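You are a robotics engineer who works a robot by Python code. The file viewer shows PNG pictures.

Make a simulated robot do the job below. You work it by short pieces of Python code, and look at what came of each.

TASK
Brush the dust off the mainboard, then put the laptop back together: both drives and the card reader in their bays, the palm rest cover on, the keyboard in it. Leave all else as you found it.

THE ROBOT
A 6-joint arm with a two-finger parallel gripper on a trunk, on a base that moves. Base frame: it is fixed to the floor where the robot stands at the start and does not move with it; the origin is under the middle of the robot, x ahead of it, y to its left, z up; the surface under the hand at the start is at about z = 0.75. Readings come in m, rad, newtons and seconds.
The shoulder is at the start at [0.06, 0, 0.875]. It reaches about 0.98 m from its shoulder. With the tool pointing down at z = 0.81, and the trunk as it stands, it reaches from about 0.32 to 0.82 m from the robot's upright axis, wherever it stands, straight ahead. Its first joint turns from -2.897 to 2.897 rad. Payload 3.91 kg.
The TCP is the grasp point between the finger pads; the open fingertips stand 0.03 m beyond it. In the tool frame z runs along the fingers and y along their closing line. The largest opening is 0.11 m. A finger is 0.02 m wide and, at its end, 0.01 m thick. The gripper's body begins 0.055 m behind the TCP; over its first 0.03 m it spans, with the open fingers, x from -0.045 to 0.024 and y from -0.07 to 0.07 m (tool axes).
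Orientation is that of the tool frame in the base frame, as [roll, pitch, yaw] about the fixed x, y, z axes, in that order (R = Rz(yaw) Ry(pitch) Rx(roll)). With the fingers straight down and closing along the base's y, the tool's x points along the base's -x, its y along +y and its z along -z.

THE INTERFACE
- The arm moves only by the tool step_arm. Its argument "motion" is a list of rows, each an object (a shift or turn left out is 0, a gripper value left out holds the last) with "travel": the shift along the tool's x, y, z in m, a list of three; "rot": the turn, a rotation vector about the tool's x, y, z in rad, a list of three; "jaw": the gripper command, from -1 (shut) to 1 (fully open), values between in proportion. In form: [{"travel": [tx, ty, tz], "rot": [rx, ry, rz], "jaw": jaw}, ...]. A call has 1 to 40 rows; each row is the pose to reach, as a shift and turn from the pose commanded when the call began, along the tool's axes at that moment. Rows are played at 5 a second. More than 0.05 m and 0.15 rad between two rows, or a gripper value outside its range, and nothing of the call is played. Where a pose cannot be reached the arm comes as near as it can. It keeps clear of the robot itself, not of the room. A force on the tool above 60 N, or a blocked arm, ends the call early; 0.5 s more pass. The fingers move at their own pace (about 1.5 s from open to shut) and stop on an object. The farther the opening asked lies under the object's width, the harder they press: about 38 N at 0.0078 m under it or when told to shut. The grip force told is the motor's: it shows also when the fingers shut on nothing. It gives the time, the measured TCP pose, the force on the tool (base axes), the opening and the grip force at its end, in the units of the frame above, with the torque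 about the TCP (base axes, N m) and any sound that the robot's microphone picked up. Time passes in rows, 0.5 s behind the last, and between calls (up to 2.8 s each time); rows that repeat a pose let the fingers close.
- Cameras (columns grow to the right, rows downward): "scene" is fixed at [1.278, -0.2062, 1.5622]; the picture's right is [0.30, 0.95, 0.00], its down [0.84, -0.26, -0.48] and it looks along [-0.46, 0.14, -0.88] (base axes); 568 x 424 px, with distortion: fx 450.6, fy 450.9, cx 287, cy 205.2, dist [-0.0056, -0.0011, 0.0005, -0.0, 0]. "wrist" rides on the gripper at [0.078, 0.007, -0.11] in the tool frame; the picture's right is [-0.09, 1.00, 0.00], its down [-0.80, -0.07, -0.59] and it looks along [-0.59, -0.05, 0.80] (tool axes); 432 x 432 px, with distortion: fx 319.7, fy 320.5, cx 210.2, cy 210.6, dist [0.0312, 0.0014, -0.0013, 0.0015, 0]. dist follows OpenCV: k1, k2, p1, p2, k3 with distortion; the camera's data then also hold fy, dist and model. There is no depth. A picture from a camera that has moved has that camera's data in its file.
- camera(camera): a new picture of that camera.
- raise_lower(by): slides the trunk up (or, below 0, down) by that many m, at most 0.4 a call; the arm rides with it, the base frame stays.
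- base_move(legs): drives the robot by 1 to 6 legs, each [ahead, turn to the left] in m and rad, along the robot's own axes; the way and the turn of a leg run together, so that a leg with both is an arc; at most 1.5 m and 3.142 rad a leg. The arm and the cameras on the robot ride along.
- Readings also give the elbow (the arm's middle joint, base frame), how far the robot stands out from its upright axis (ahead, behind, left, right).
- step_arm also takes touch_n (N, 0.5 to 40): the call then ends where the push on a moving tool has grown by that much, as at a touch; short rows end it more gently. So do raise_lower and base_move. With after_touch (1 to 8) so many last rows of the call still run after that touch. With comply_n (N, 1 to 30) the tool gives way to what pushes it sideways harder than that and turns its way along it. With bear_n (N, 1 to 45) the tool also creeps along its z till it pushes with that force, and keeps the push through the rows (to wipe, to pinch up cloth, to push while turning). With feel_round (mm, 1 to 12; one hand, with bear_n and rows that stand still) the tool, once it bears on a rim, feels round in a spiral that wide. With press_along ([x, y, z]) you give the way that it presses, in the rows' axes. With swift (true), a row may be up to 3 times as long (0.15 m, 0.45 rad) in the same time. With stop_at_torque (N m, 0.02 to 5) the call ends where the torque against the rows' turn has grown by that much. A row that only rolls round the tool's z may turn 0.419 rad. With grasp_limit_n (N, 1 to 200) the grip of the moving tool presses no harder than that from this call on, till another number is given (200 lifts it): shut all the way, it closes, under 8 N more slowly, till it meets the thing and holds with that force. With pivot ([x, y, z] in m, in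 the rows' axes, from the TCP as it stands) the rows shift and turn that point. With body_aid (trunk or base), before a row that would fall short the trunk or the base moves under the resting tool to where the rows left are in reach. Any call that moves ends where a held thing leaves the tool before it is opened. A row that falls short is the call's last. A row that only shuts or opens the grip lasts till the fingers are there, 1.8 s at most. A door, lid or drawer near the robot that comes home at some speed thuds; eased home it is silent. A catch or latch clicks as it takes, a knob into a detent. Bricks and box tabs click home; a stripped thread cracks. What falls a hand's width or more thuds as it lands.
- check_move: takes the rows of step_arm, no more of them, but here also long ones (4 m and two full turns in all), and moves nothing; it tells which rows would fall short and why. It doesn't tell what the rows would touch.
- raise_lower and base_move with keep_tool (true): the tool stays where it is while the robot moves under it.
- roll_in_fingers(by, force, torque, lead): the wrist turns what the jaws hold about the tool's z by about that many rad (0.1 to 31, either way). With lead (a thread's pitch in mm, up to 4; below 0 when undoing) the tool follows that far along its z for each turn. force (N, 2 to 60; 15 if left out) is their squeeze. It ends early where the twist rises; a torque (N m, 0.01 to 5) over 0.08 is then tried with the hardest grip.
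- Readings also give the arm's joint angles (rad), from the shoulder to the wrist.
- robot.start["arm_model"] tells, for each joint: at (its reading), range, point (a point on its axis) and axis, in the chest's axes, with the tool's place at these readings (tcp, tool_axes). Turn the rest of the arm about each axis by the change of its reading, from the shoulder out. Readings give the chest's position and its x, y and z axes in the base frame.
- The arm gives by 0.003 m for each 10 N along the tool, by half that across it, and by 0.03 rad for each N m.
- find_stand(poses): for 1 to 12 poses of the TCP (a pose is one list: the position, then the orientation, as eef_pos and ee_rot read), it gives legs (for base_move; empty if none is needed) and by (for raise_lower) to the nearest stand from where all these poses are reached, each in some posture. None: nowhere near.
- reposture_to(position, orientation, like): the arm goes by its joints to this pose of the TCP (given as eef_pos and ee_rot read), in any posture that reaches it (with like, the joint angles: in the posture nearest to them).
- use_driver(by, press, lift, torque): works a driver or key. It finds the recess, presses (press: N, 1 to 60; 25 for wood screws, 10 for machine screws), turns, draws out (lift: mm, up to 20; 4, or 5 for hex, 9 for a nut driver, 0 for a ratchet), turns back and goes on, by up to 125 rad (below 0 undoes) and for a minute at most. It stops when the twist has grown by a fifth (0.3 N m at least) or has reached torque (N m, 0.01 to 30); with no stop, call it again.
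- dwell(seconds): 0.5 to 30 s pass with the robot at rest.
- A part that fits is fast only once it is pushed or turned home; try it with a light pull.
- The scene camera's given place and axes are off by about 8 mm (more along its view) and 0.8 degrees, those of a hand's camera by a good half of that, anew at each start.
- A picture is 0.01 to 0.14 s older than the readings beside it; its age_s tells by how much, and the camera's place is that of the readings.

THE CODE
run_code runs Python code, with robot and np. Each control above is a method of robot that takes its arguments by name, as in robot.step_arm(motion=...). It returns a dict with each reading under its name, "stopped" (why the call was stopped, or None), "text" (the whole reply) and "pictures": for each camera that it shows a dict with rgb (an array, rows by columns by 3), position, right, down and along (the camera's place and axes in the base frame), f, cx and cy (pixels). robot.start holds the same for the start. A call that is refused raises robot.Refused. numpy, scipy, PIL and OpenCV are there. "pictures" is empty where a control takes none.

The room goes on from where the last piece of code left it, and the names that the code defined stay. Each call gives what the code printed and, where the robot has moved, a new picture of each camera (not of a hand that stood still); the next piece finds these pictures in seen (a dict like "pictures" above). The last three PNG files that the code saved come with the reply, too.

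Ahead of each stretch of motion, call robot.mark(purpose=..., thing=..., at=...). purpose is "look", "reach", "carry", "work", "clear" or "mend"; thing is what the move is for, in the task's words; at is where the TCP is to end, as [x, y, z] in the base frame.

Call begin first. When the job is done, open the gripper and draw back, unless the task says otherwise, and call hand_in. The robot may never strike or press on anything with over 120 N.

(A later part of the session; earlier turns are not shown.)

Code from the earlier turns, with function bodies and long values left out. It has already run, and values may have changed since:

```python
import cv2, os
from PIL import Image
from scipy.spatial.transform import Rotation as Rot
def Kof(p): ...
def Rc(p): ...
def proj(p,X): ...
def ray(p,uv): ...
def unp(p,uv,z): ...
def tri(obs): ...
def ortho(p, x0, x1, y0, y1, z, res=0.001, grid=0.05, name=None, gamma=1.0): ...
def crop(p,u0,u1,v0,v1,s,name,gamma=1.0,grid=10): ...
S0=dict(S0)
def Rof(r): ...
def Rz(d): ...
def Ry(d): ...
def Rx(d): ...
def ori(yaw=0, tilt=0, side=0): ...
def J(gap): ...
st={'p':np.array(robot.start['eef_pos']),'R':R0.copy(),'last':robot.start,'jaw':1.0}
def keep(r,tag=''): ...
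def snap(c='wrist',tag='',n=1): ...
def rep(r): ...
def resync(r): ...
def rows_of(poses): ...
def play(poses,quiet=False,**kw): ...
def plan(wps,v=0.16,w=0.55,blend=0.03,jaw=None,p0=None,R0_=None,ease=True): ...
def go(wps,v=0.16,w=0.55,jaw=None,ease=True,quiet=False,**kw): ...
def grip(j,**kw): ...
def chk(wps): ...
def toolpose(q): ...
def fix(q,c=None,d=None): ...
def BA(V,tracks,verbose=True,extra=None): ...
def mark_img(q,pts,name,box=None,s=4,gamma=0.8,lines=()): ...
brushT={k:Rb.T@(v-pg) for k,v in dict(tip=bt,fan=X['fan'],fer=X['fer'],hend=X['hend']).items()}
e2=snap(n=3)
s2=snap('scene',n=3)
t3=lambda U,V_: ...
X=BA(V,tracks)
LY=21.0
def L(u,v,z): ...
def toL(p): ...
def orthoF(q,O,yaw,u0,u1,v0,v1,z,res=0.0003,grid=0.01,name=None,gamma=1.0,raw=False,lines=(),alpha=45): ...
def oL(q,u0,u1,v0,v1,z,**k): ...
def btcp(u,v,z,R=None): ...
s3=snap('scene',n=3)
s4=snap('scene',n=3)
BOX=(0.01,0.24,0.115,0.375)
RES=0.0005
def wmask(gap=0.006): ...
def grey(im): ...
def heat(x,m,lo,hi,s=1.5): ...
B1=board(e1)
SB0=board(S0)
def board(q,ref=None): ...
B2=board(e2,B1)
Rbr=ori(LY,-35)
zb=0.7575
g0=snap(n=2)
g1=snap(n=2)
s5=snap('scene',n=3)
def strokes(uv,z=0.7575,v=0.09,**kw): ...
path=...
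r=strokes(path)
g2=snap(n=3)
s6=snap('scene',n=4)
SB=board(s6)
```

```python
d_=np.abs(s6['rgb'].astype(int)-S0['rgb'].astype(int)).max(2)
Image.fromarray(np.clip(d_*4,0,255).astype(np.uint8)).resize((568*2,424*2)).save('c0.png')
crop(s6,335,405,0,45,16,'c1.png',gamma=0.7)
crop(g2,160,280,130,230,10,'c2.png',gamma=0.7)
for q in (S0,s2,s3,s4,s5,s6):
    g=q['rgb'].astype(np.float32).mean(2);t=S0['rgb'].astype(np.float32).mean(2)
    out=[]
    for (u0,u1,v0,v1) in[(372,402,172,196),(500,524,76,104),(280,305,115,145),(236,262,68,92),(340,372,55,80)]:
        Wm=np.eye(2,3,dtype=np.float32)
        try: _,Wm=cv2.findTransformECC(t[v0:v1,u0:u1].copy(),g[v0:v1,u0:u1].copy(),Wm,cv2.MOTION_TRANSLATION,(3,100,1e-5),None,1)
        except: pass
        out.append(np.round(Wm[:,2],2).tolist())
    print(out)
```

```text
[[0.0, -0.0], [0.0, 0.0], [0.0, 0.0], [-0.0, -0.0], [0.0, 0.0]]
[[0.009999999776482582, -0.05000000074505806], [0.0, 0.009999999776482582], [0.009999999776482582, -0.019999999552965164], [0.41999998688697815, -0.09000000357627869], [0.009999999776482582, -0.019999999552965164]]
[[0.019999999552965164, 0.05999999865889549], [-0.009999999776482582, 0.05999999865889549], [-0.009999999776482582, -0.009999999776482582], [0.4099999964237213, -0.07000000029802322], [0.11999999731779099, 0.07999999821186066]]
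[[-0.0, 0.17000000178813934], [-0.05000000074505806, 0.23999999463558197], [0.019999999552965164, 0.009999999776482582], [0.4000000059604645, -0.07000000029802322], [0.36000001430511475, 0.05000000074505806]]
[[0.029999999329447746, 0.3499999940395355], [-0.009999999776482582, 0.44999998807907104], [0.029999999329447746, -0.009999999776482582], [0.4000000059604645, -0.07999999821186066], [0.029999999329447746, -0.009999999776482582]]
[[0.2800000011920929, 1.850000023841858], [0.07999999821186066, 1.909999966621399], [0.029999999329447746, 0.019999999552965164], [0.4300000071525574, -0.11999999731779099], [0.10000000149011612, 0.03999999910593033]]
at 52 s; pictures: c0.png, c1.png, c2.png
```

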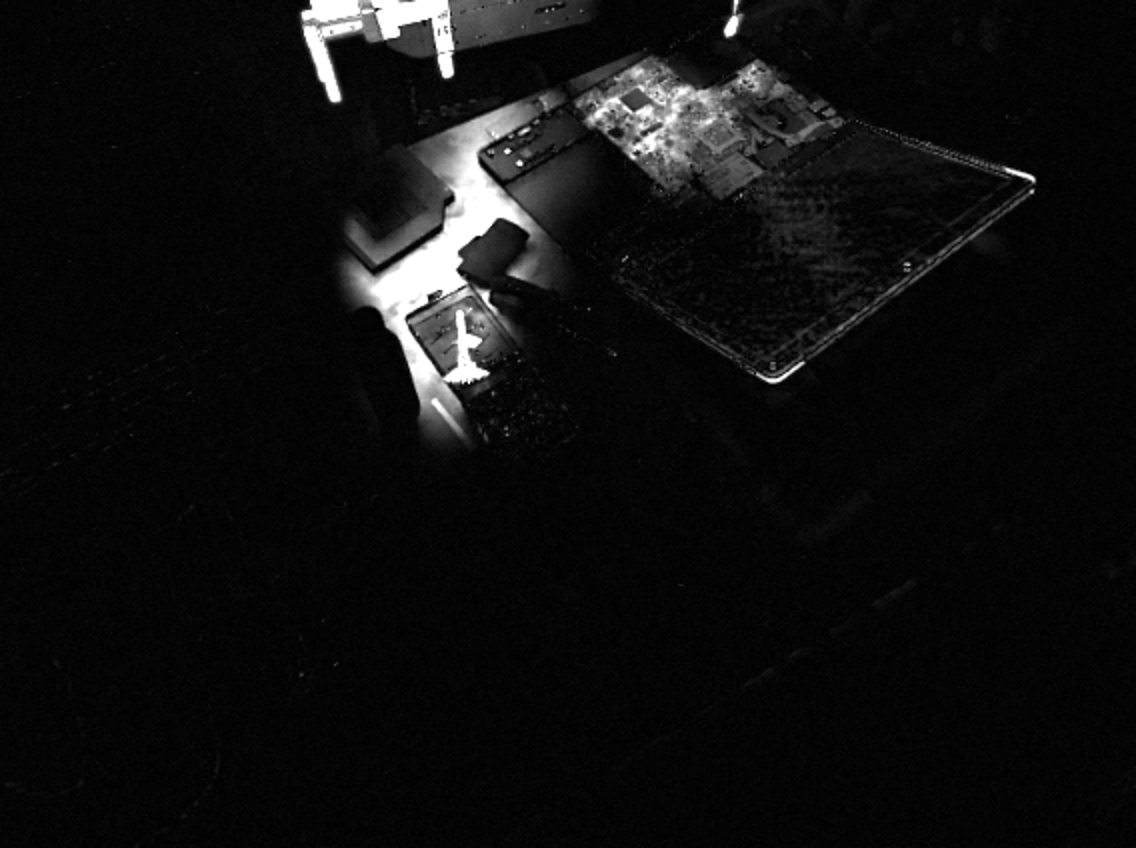

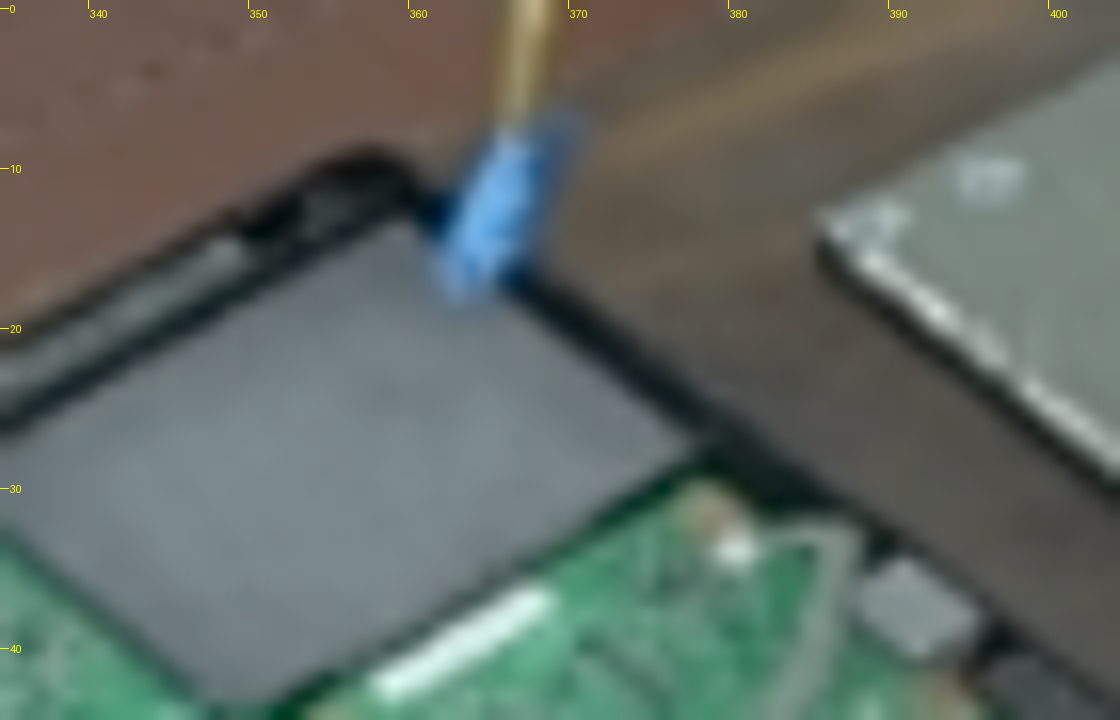

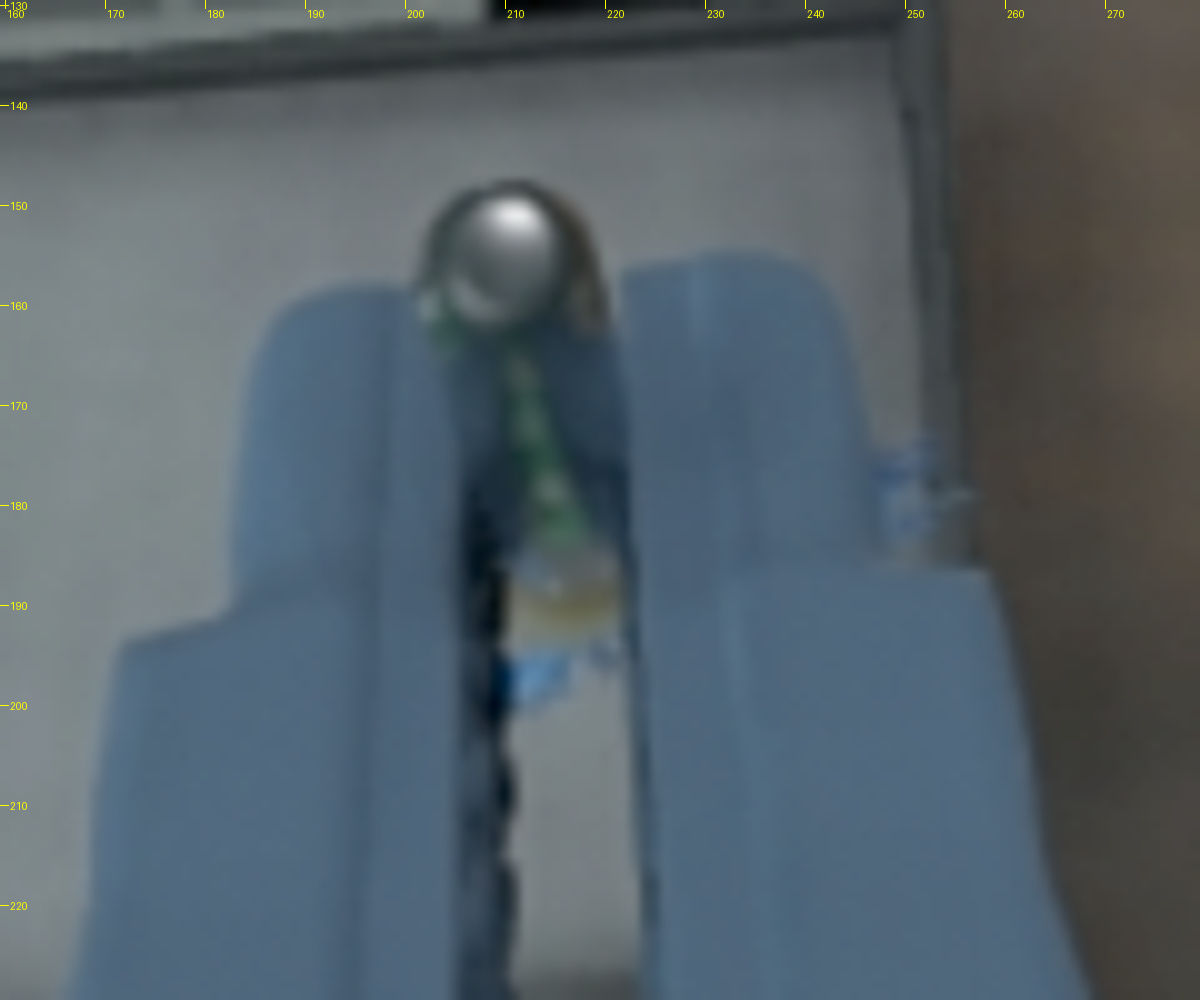

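```python
tp,tR=toolpose(g2)
for nm,uw,us in[('ferrule end',(215.5,189),(366.6,7.5)),('fan R',(255,178),(370,7)),('fan L',(190,205),(362.7,18))]:
    P_,e=tri([(fix(g2),uw),(fix(s6),us)]);print(nm,np.round(tR.T@(P_-tp),4),np.round(toL(P_),4),e)
o=tR.T@(fix(g2)['position']-tp);dd=tR.T@ray(fix(g2),(210.3,155.5))[0];print(o,dd,[np.round(o+dd*t,4) for t in(0.11,0.12,0.13,0.14)])
mark_img(s6,[tp+tR@np.array([-np.sin(np.radians(a_))*l,0,0.027+np.cos(np.radians(a_))*l]) for a_ in(30,35,40,45) for l in(0.045,0.065)],'c1.png',(335,405,0,45),16)
```

```text
ferrule end [-0.0261 -0.0008  0.0553] [0.0657 0.3504 0.8097] [array([1.2, 1.3]), array([-0.4, -0.1])]
fan R [-0.0289  0.0232  0.0716] [0.0587 0.3744 0.7947] [array([-1., -1.]), array([0.4, 0. ])]
fan L [-0.0422 -0.0187  0.0634] [0.0742 0.3325 0.7938] [array([1.1, 1.2]), array([-0.4, -0.1])]
[ 0.07897524  0.00439785 -0.10537238] [-0.45339814 -0.03867136  0.89046878] [array([ 0.0291,  0.0001, -0.0074]), array([ 0.0246, -0.0002,  0.0015]), array([ 0.02  , -0.0006,  0.0104]), array([ 0.0155, -0.001 ,  0.0193])]
at 52 s; pictures: c1.png
```

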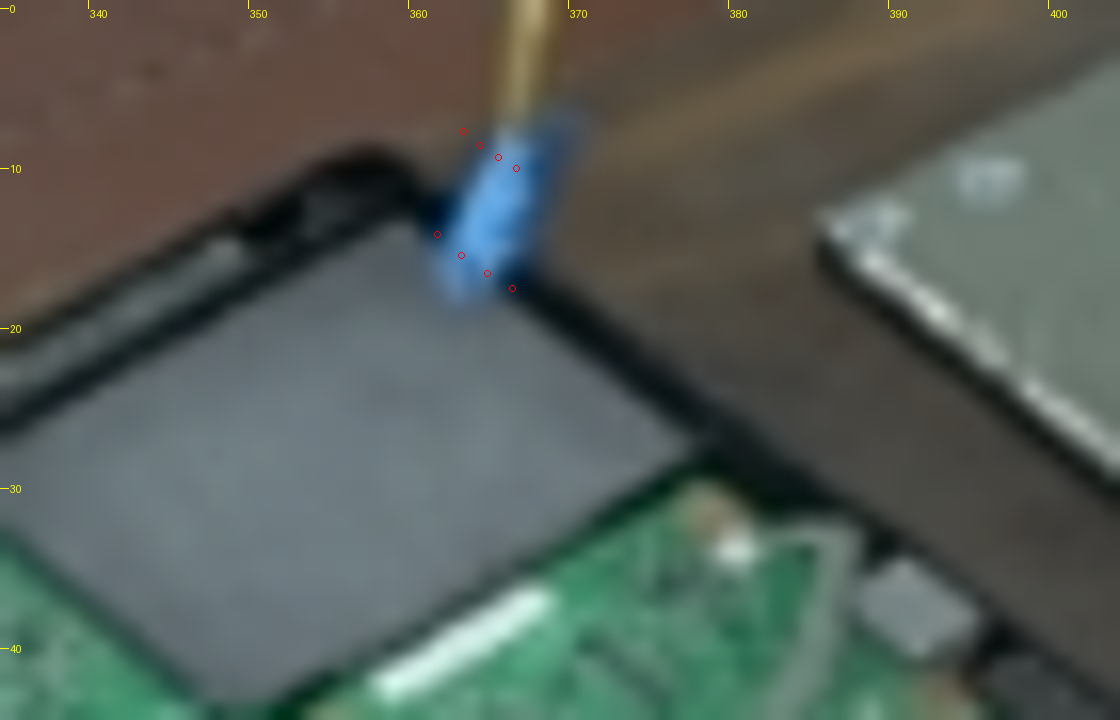

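```python
brushT0=dict(brushT)
brushT={'tip':np.array([-0.0394,-0.001,0.0705]),'fan':np.array([-0.0261,-0.0008,0.0553]),'hend':np.array([0.0296,0,-0.0083])}
Rbr=ori(LY+90,-6)
chk([(btcp(u,v,0.757),Rbr) for u,v in[(0.2,0.36),(0.2,0.11)]])
robot.mark(purpose='work',thing='brush the dust off the mainboard',at=btcp(0.2,0.112,0.7575).tolist())
def B_(u,v,z,s): return (btcp(u/1000,v/1000,z),Rbr,s)
r=go([B_(200,362,0.782,0.15),B_(203,360,0.7585,0.06),B_(203,330,0.7585,0.08),B_(195,275,0.7585,0.08),B_(195,255,0.7575,0.08),B_(195,114,0.7575,0.08),B_(190,114,0.782,0.1)],w=0.65)
h0=snap(n=2);s7=snap('scene',n=4)
SB=board(s7)
Image.fromarray(np.hstack([heat(grey(SB[0]),SB0[1],0.2,0.8),heat(grey(SB[0])-grey(board(s6)[0]),SB[1],-0.3,0.3)])).save('c1.png')
Image.fromarray(h0['rgb']).resize((1080,1080),Image.BICUBIC).save('c2.png')
```

```text
every row is in reach
!! off by 0.004293182887117031
t 58.9 pos [0.6441, 0.0646, 0.8594] rot [-3.137, -0.102, -1.206] F [0.1, -0.1, -0.5] T [0.01, -0.02, 0.01] gap 0.0057 grip 37.3 stop None
    ["joints allow a turn about the tool's z of: [4.712, -1.222]"]
at 59 s; pictures: scene, wrist, c1.png, c2.png
```

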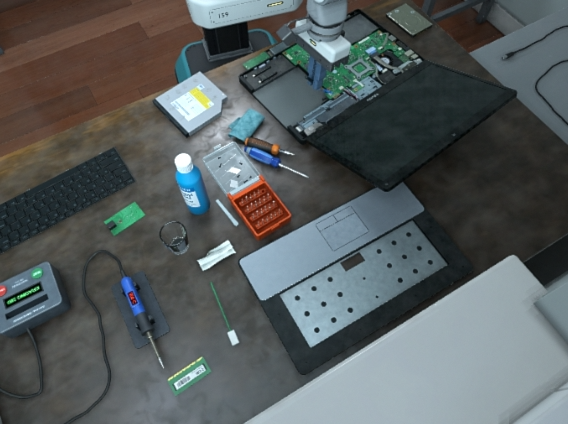

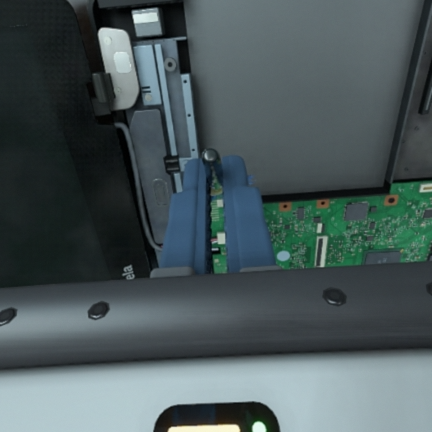

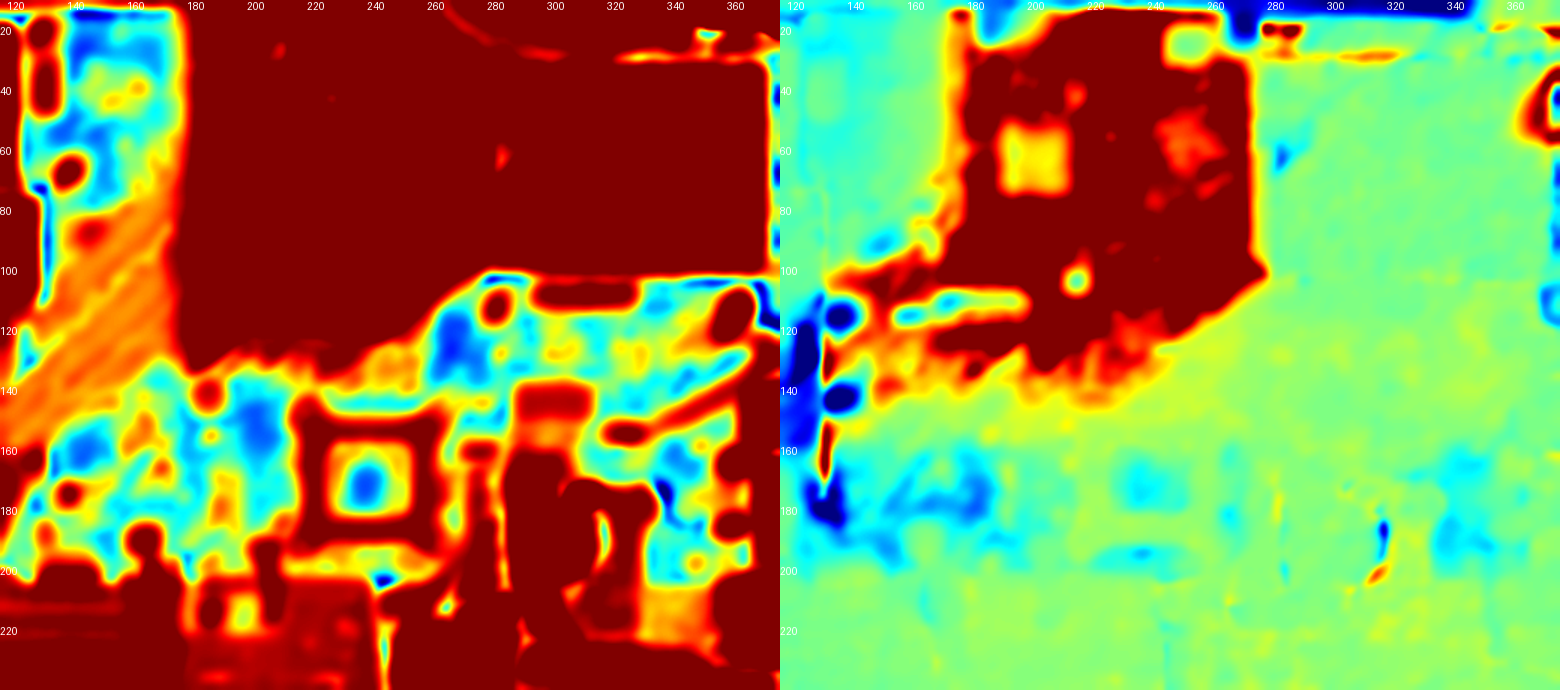

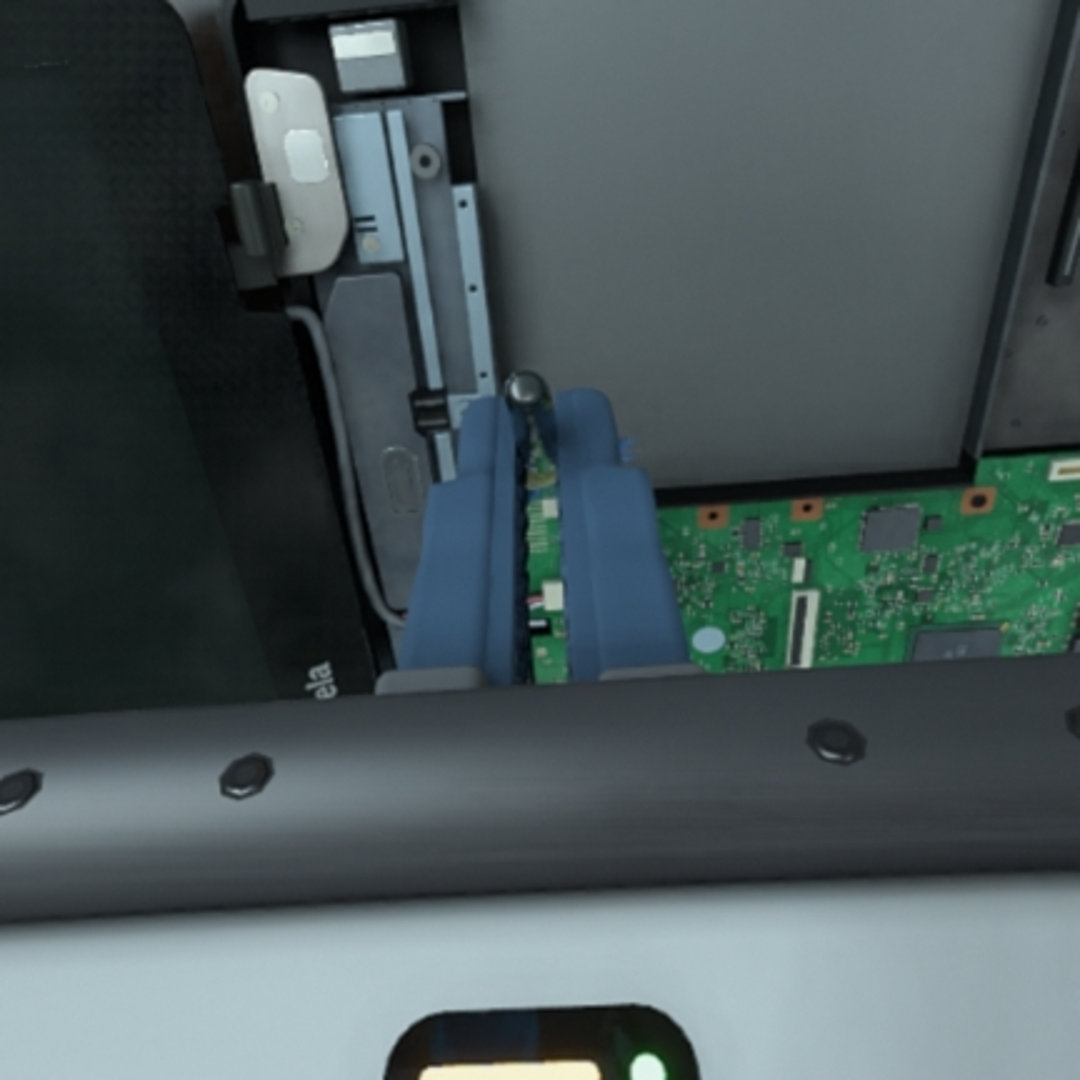

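```python
print(st['p']-st['last']['eef_pos'],Rot.from_matrix(Rof(st['last']).T@st['R']).as_rotvec())
def trim(k=0.5):
    r=st['last'];st['p']=st['p']+k*(np.array(r['eef_pos'])-st['p'])
    st['R']=Rot.from_rotvec(k*Rot.from_matrix(Rof(r)@st['R'].T).as_rotvec()).as_matrix()@st['R']
trim(0.6)
robot.mark(purpose='work',thing='brush the dust off the mainboard',at=btcp(0.18,0.114,0.7575).tolist())
r=go([B_(180,290,0.80,0.18)]);print(st['p']-r['eef_pos'])
h1=snap(n=3)
r=go([B_(176,366,0.785,0.15)]);print(st['p']-r['eef_pos'])
h2=snap(n=3)
oL(h1,0.0,0.25,0.11,0.39,0.7637,res=0.0002,name='c0.png',grid=0.02)
oL(h2,0.0,0.25,0.11,0.39,0.7637,res=0.0002,name='c1.png',grid=0.02)
```

```text
[ 0.0028942  -0.00014206 -0.00316778] [-0.0044149   0.00271581 -0.00171986]
t 60.8 pos [0.5748, 0.2257, 0.8734] rot [3.14, -0.1, -1.2] F [0.3, 0.5, -1.4] T [0.05, 0.03, -0.01] gap 0.0057 grip 37.8 stop None
    ["joints allow a turn about the tool's z of: [4.363, -1.571]"]
[-0.00021437 -0.00051559  0.00083222]
t 62.1 pos [0.5452, 0.2956, 0.8592] rot [-3.141, -0.101, -1.198] F [-0.8, 0.7, 0.4] T [-0.02, 0.01, 0.03] gap 0.0057 grip 38.2 stop None
    ["joints allow a turn about the tool's z of: [4.189, -1.571]"]
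[-1.58465226e-03 -8.96946260e-04  3.22150762e-05]
at 62 s; pictures: scene, wrist, c0.png, c1.png
```

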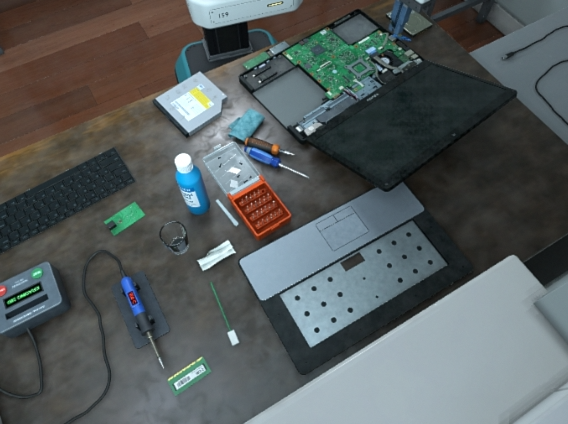

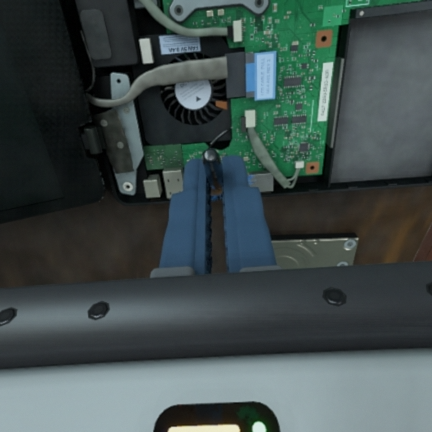

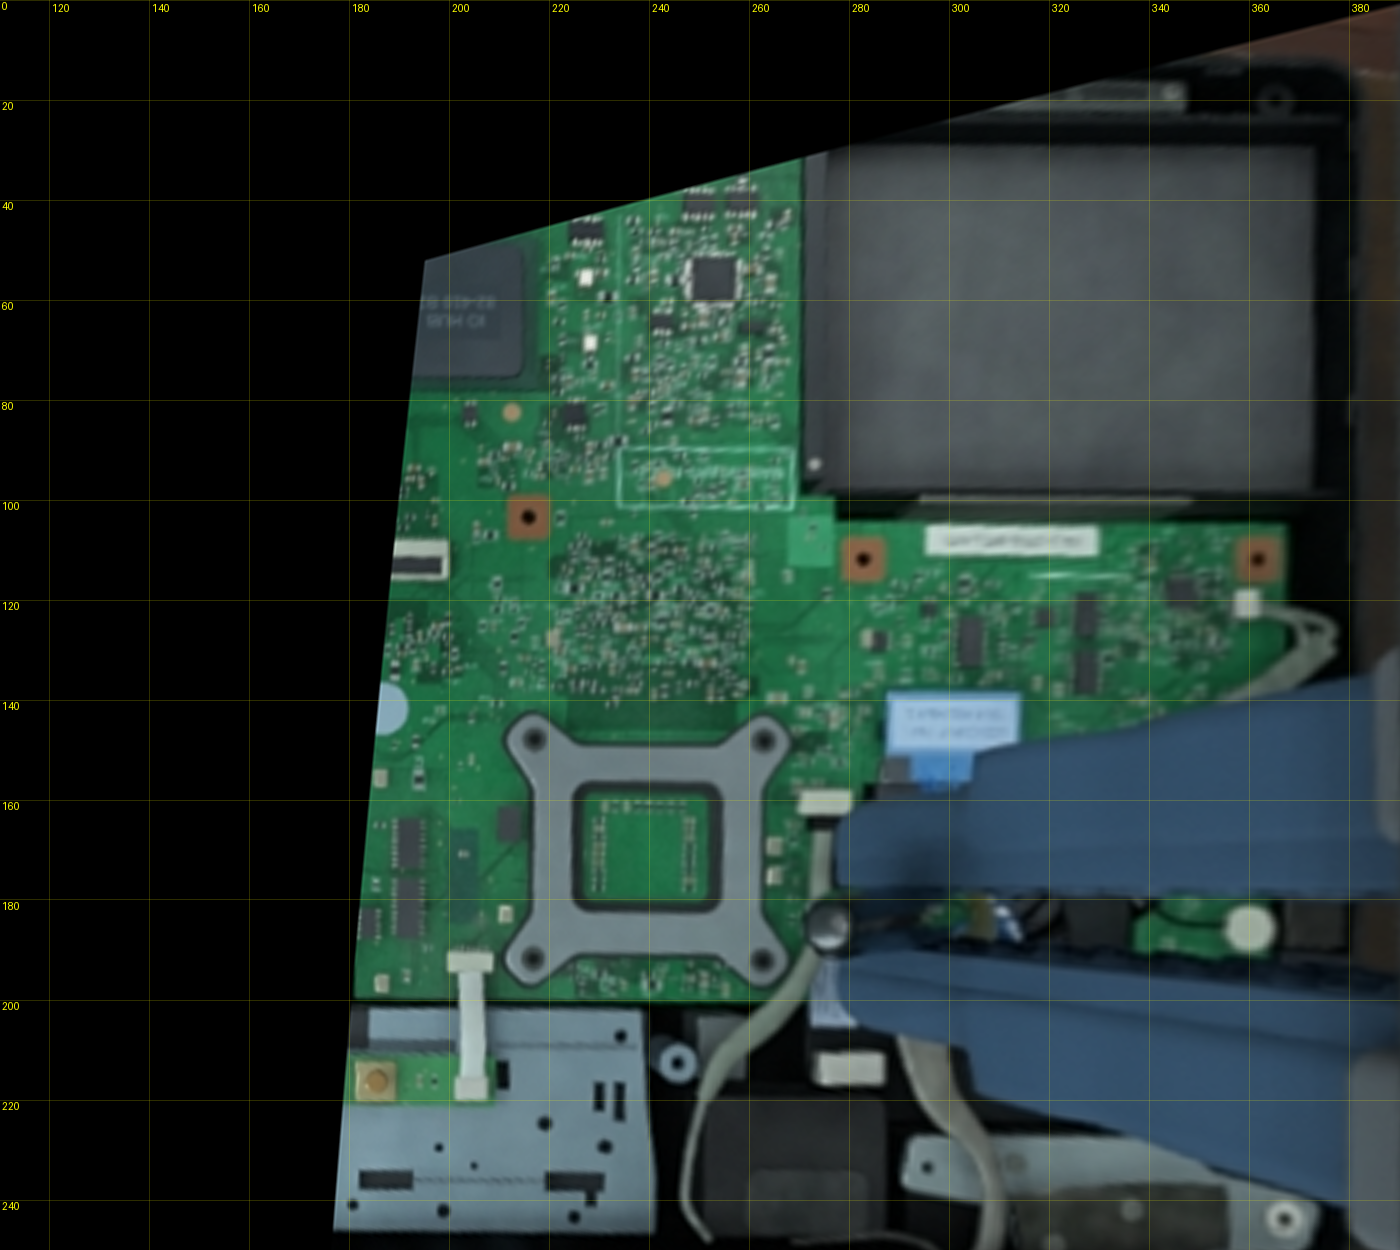

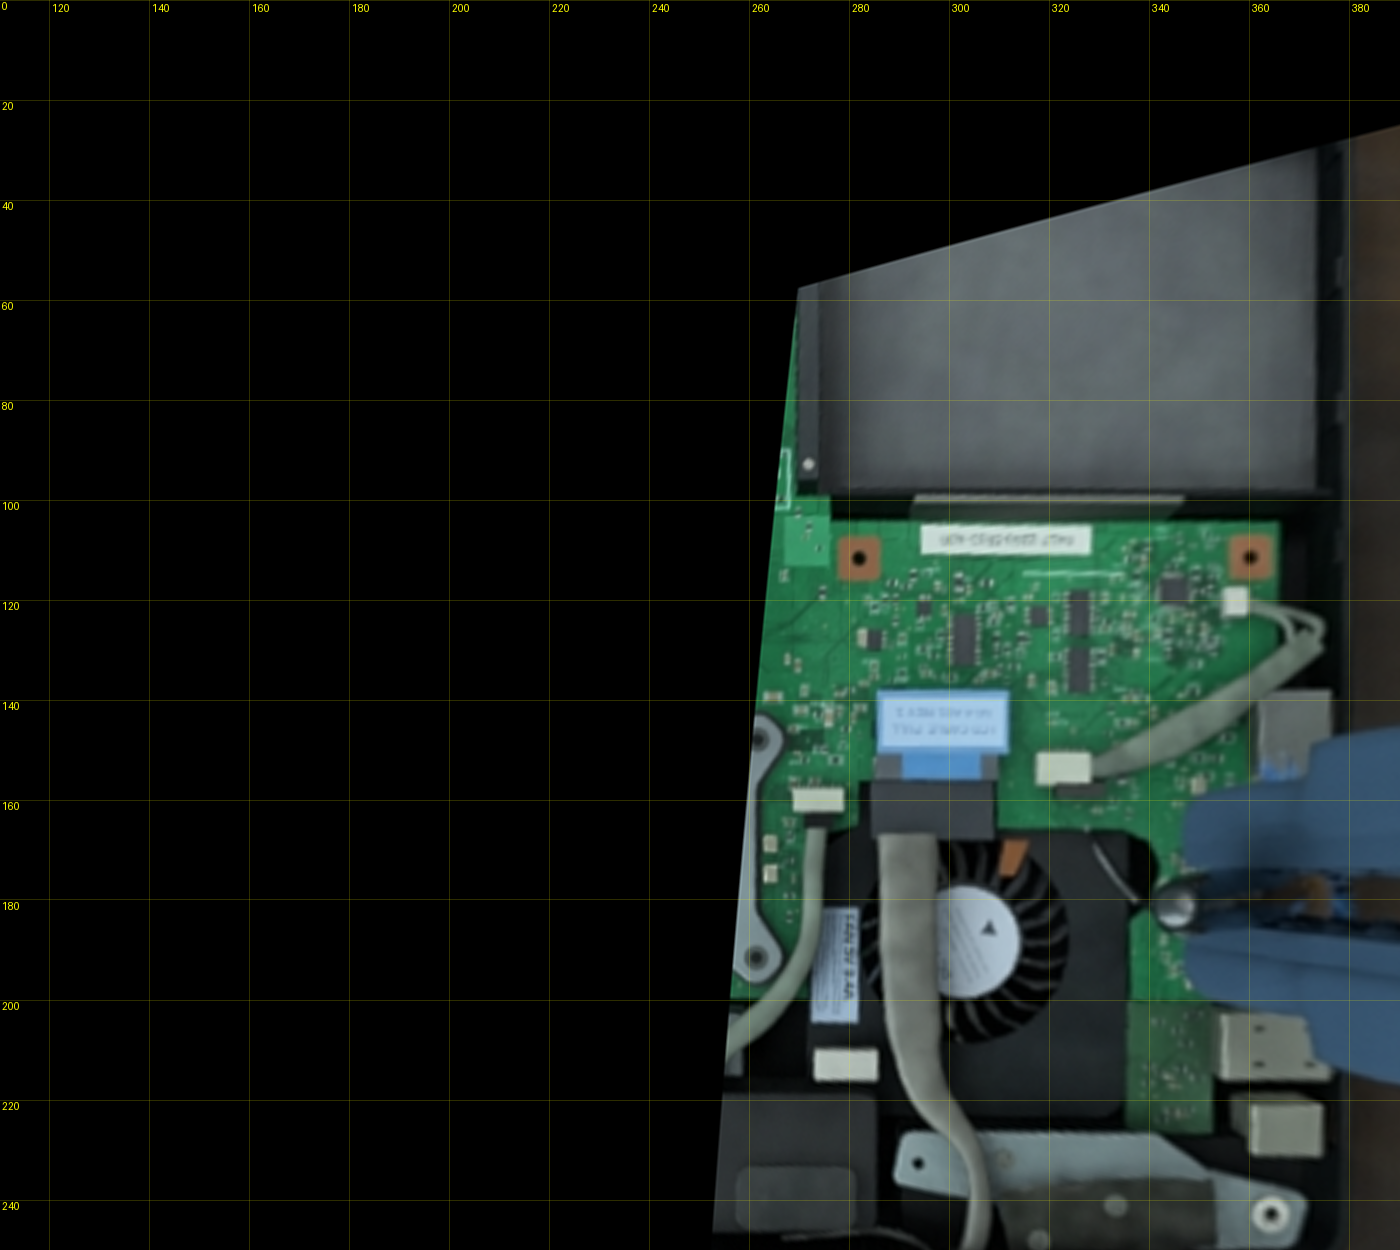

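```python
trim(0.4)
robot.mark(purpose='work',thing='brush the dust off the mainboard',at=btcp(0.187,0.114,0.7575).tolist())
r=go([B_(182,360,0.7585,0.06),B_(182,330,0.7585,0.08),B_(184,275,0.7585,0.08),B_(187,255,0.7575,0.08),B_(187,114,0.7575,0.08),B_(180,125,0.80,0.1)]);print(st['p']-r['eef_pos'])
s8=snap('scene',n=3)
robot.mark(purpose='carry',thing='brush',at=[0.725,-0.151,0.795])
r=go([([0.64,0.075,0.90],ori(55,-3))],w=0.65);print(st['p']-r['eef_pos'])
h3=snap(n=3);s9=snap('scene',n=3)
oL(h3,0.0,0.25,0.0,0.30,0.7637,res=0.0002,name='c0.png',grid=0.02)
crop(s8,250,380,0,110,10,'c1.png',gamma=0.8)
```

```text
t 66.9 pos [0.6327, 0.0724, 0.8754] rot [-3.141, -0.104, -1.208] F [-0.8, -0.5, 0.3] T [0.02, 0.01, 0.01] gap 0.0057 grip 37.8 stop None
    ["joints allow a turn about the tool's z of: [4.712, -1.222]"]
[ 0.00101635 -0.00125636 -0.00116778]
t 69.5 pos [0.639, 0.0763, 0.9014] rot [3.141, -0.056, -2.183] F [0.0, -0.1, -0.7] T [0.01, 0.01, -0.02] gap 0.0057 grip 38.1 stop None
    ["joints allow a turn about the tool's z of: [3.665, -2.094]"]
[ 0.001  -0.0013 -0.0014]
at 70 s; pictures: scene, wrist, c0.png, c1.png
```

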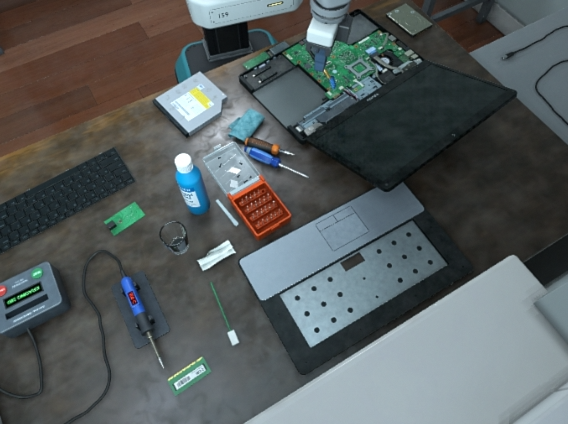

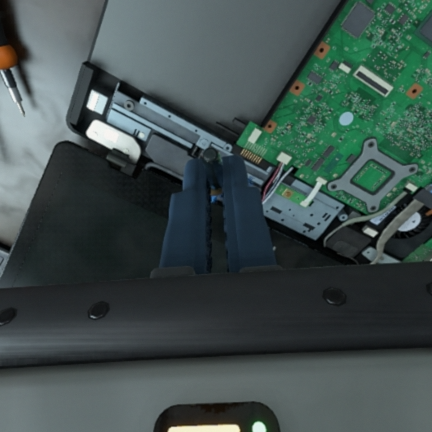

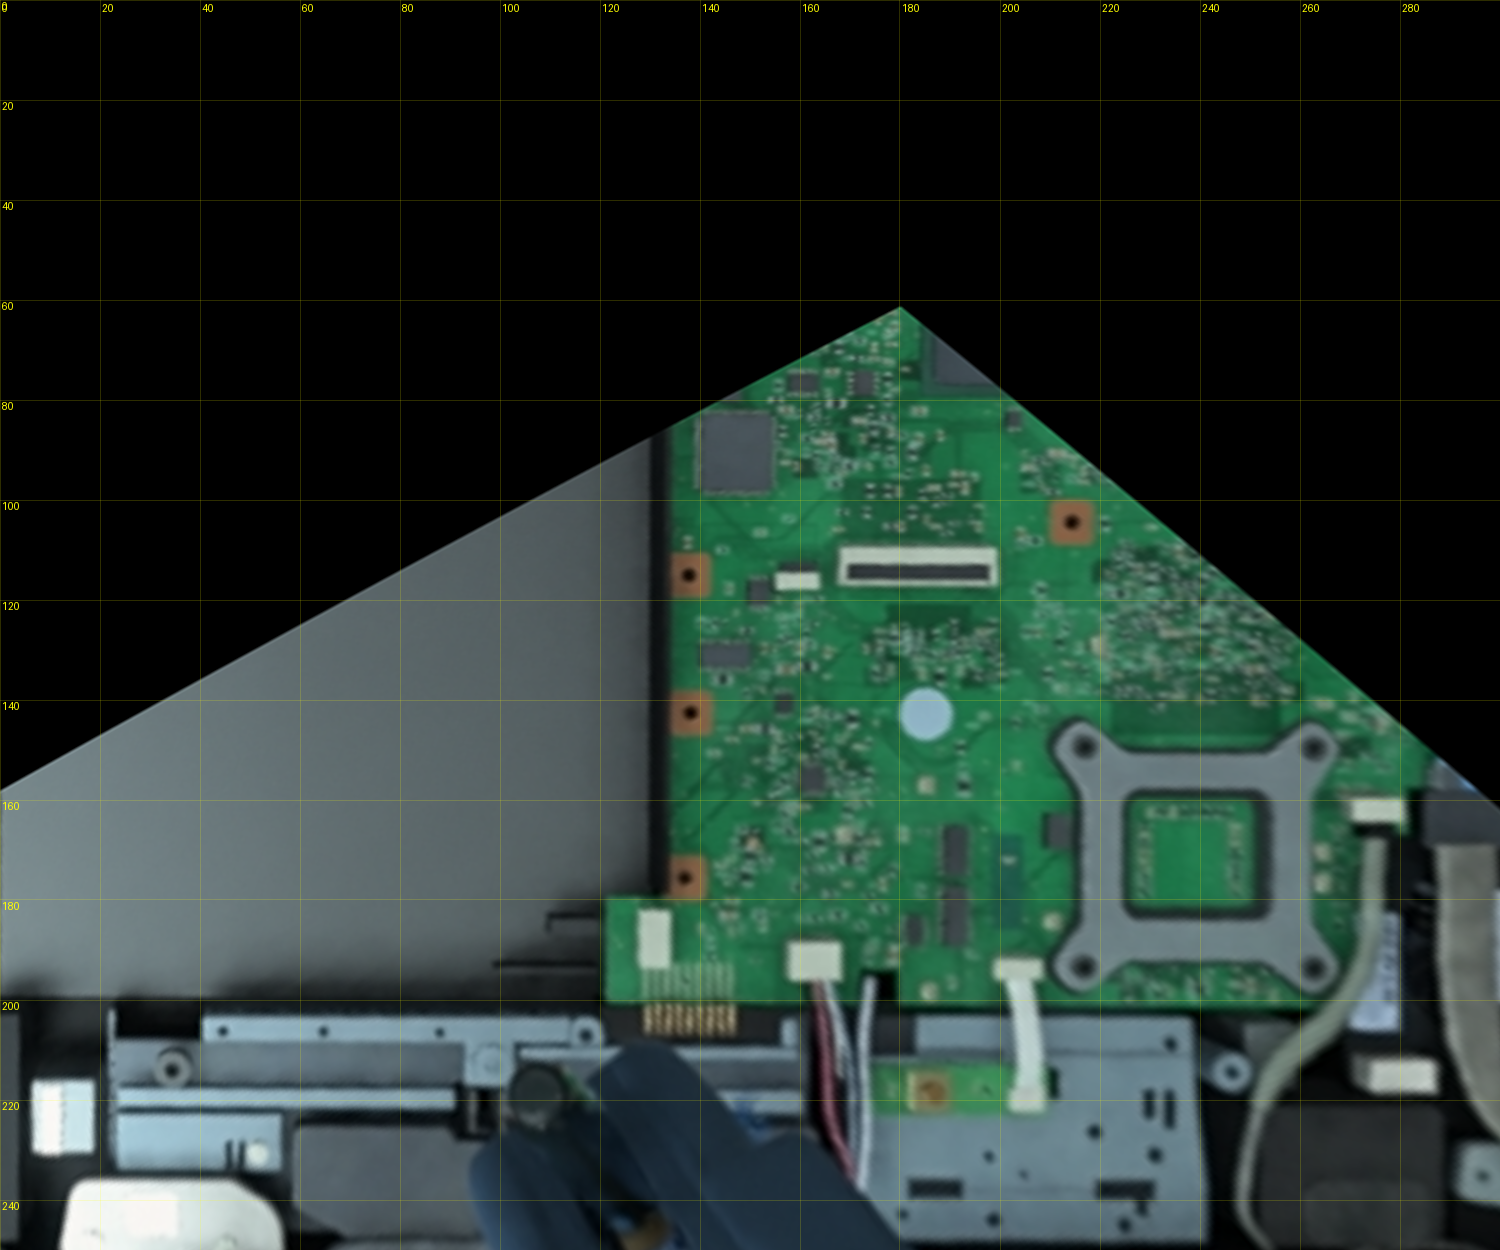

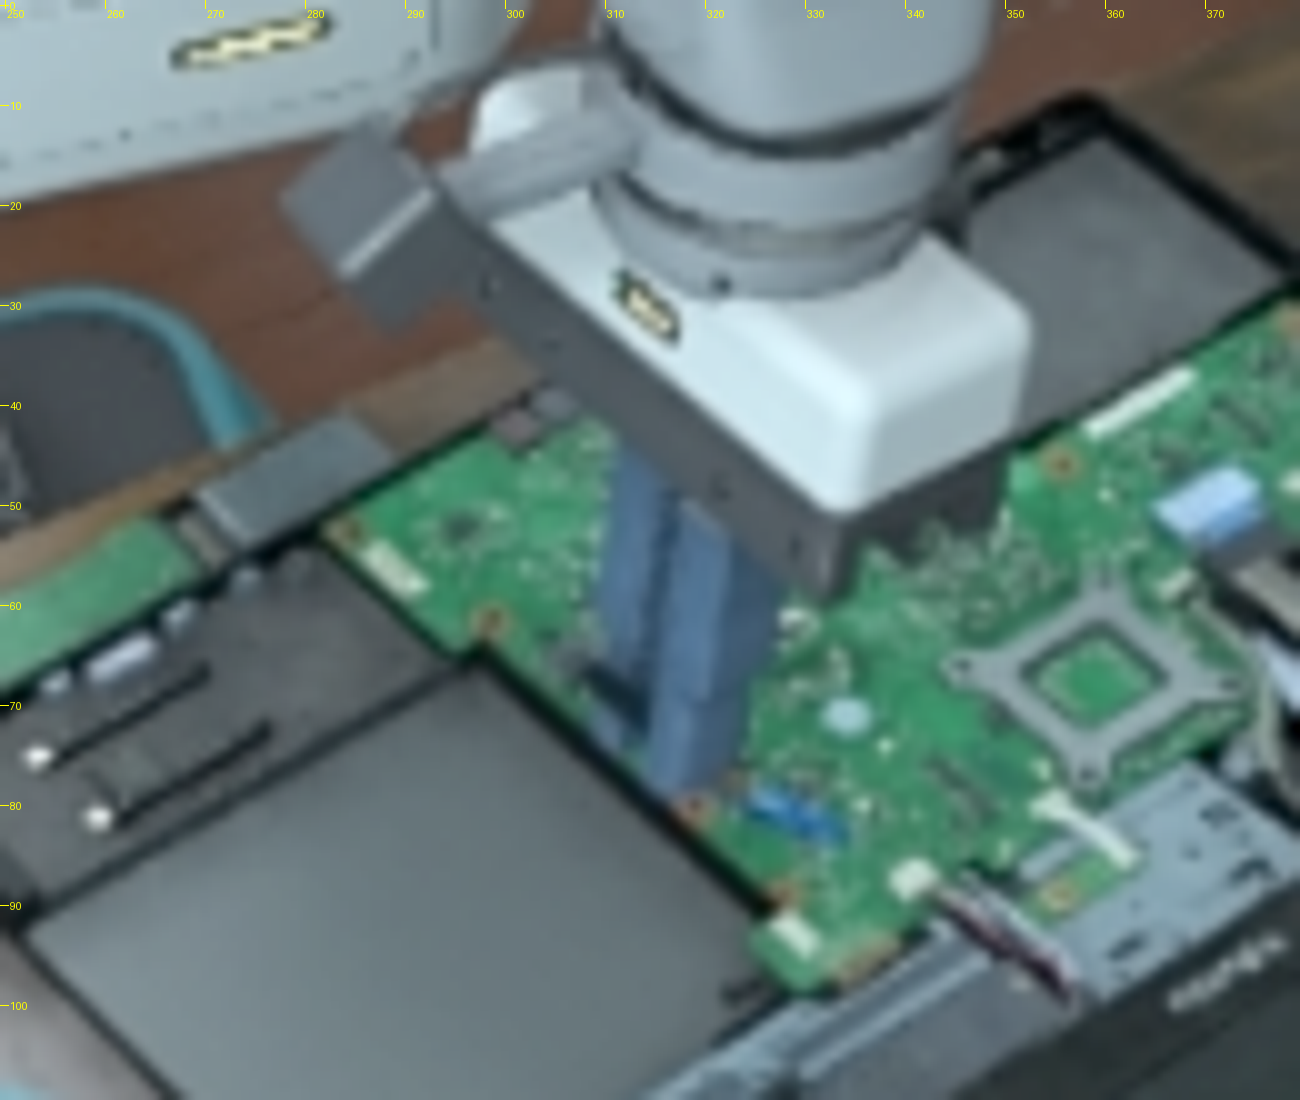

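```python
trim(0.6)
Rp=ori(-9.6,47)
pp=np.array([0.7972,-0.1636,0.7729])-Rp@brushT['fan']
print(pp,pp+Rp@brushT['hend'],pp+Rp@brushT['tip'],'cam',pp+Rp@np.array([0.09,0.007,-0.1]))
chk([(pp+[0,0,0.04],Rp),(pp,Rp)])
robot.mark(purpose='carry',thing='brush',at=pp.tolist())
r=go([([0.68,-0.06,0.89],ori(15,22)),(pp+[-0.003,0,0.05],Rp),(pp+[0,0,0.015],Rp,0.07)],w=0.6);print(st['p']-r['eef_pos'])
i0=snap(n=2);s10=snap('scene',n=2)
mark_img(i0,[X['hend'],X['fer'],X['fan'],X['s1'],X['s2'],X['s3']],'c0.png',(60,380,0,280),4)
crop(s10,180,280,80,210,9,'c1.png',gamma=0.8)
```

```text
[ 0.73990505 -0.15309792  0.79152618] [ 0.71401537 -0.14871901  0.77553869] [ 0.8170711  -0.16716379  0.77226063] cam [ 0.60844095 -0.12376301  0.79390418]
every row is in reach
t 73.5 pos [0.7407, -0.1545, 0.8058] rot [3.136, 0.818, 2.974] F [-0.2, 0.5, -0.3] T [0.0, -0.03, -0.01] gap 0.0057 grip 37.8 stop None
    ["joints allow a turn about the tool's z of: [5.411, -1.047]"]
[-0.00079495  0.00140208  0.00072618]
at 74 s; pictures: scene, wrist, c0.png, c1.png
```

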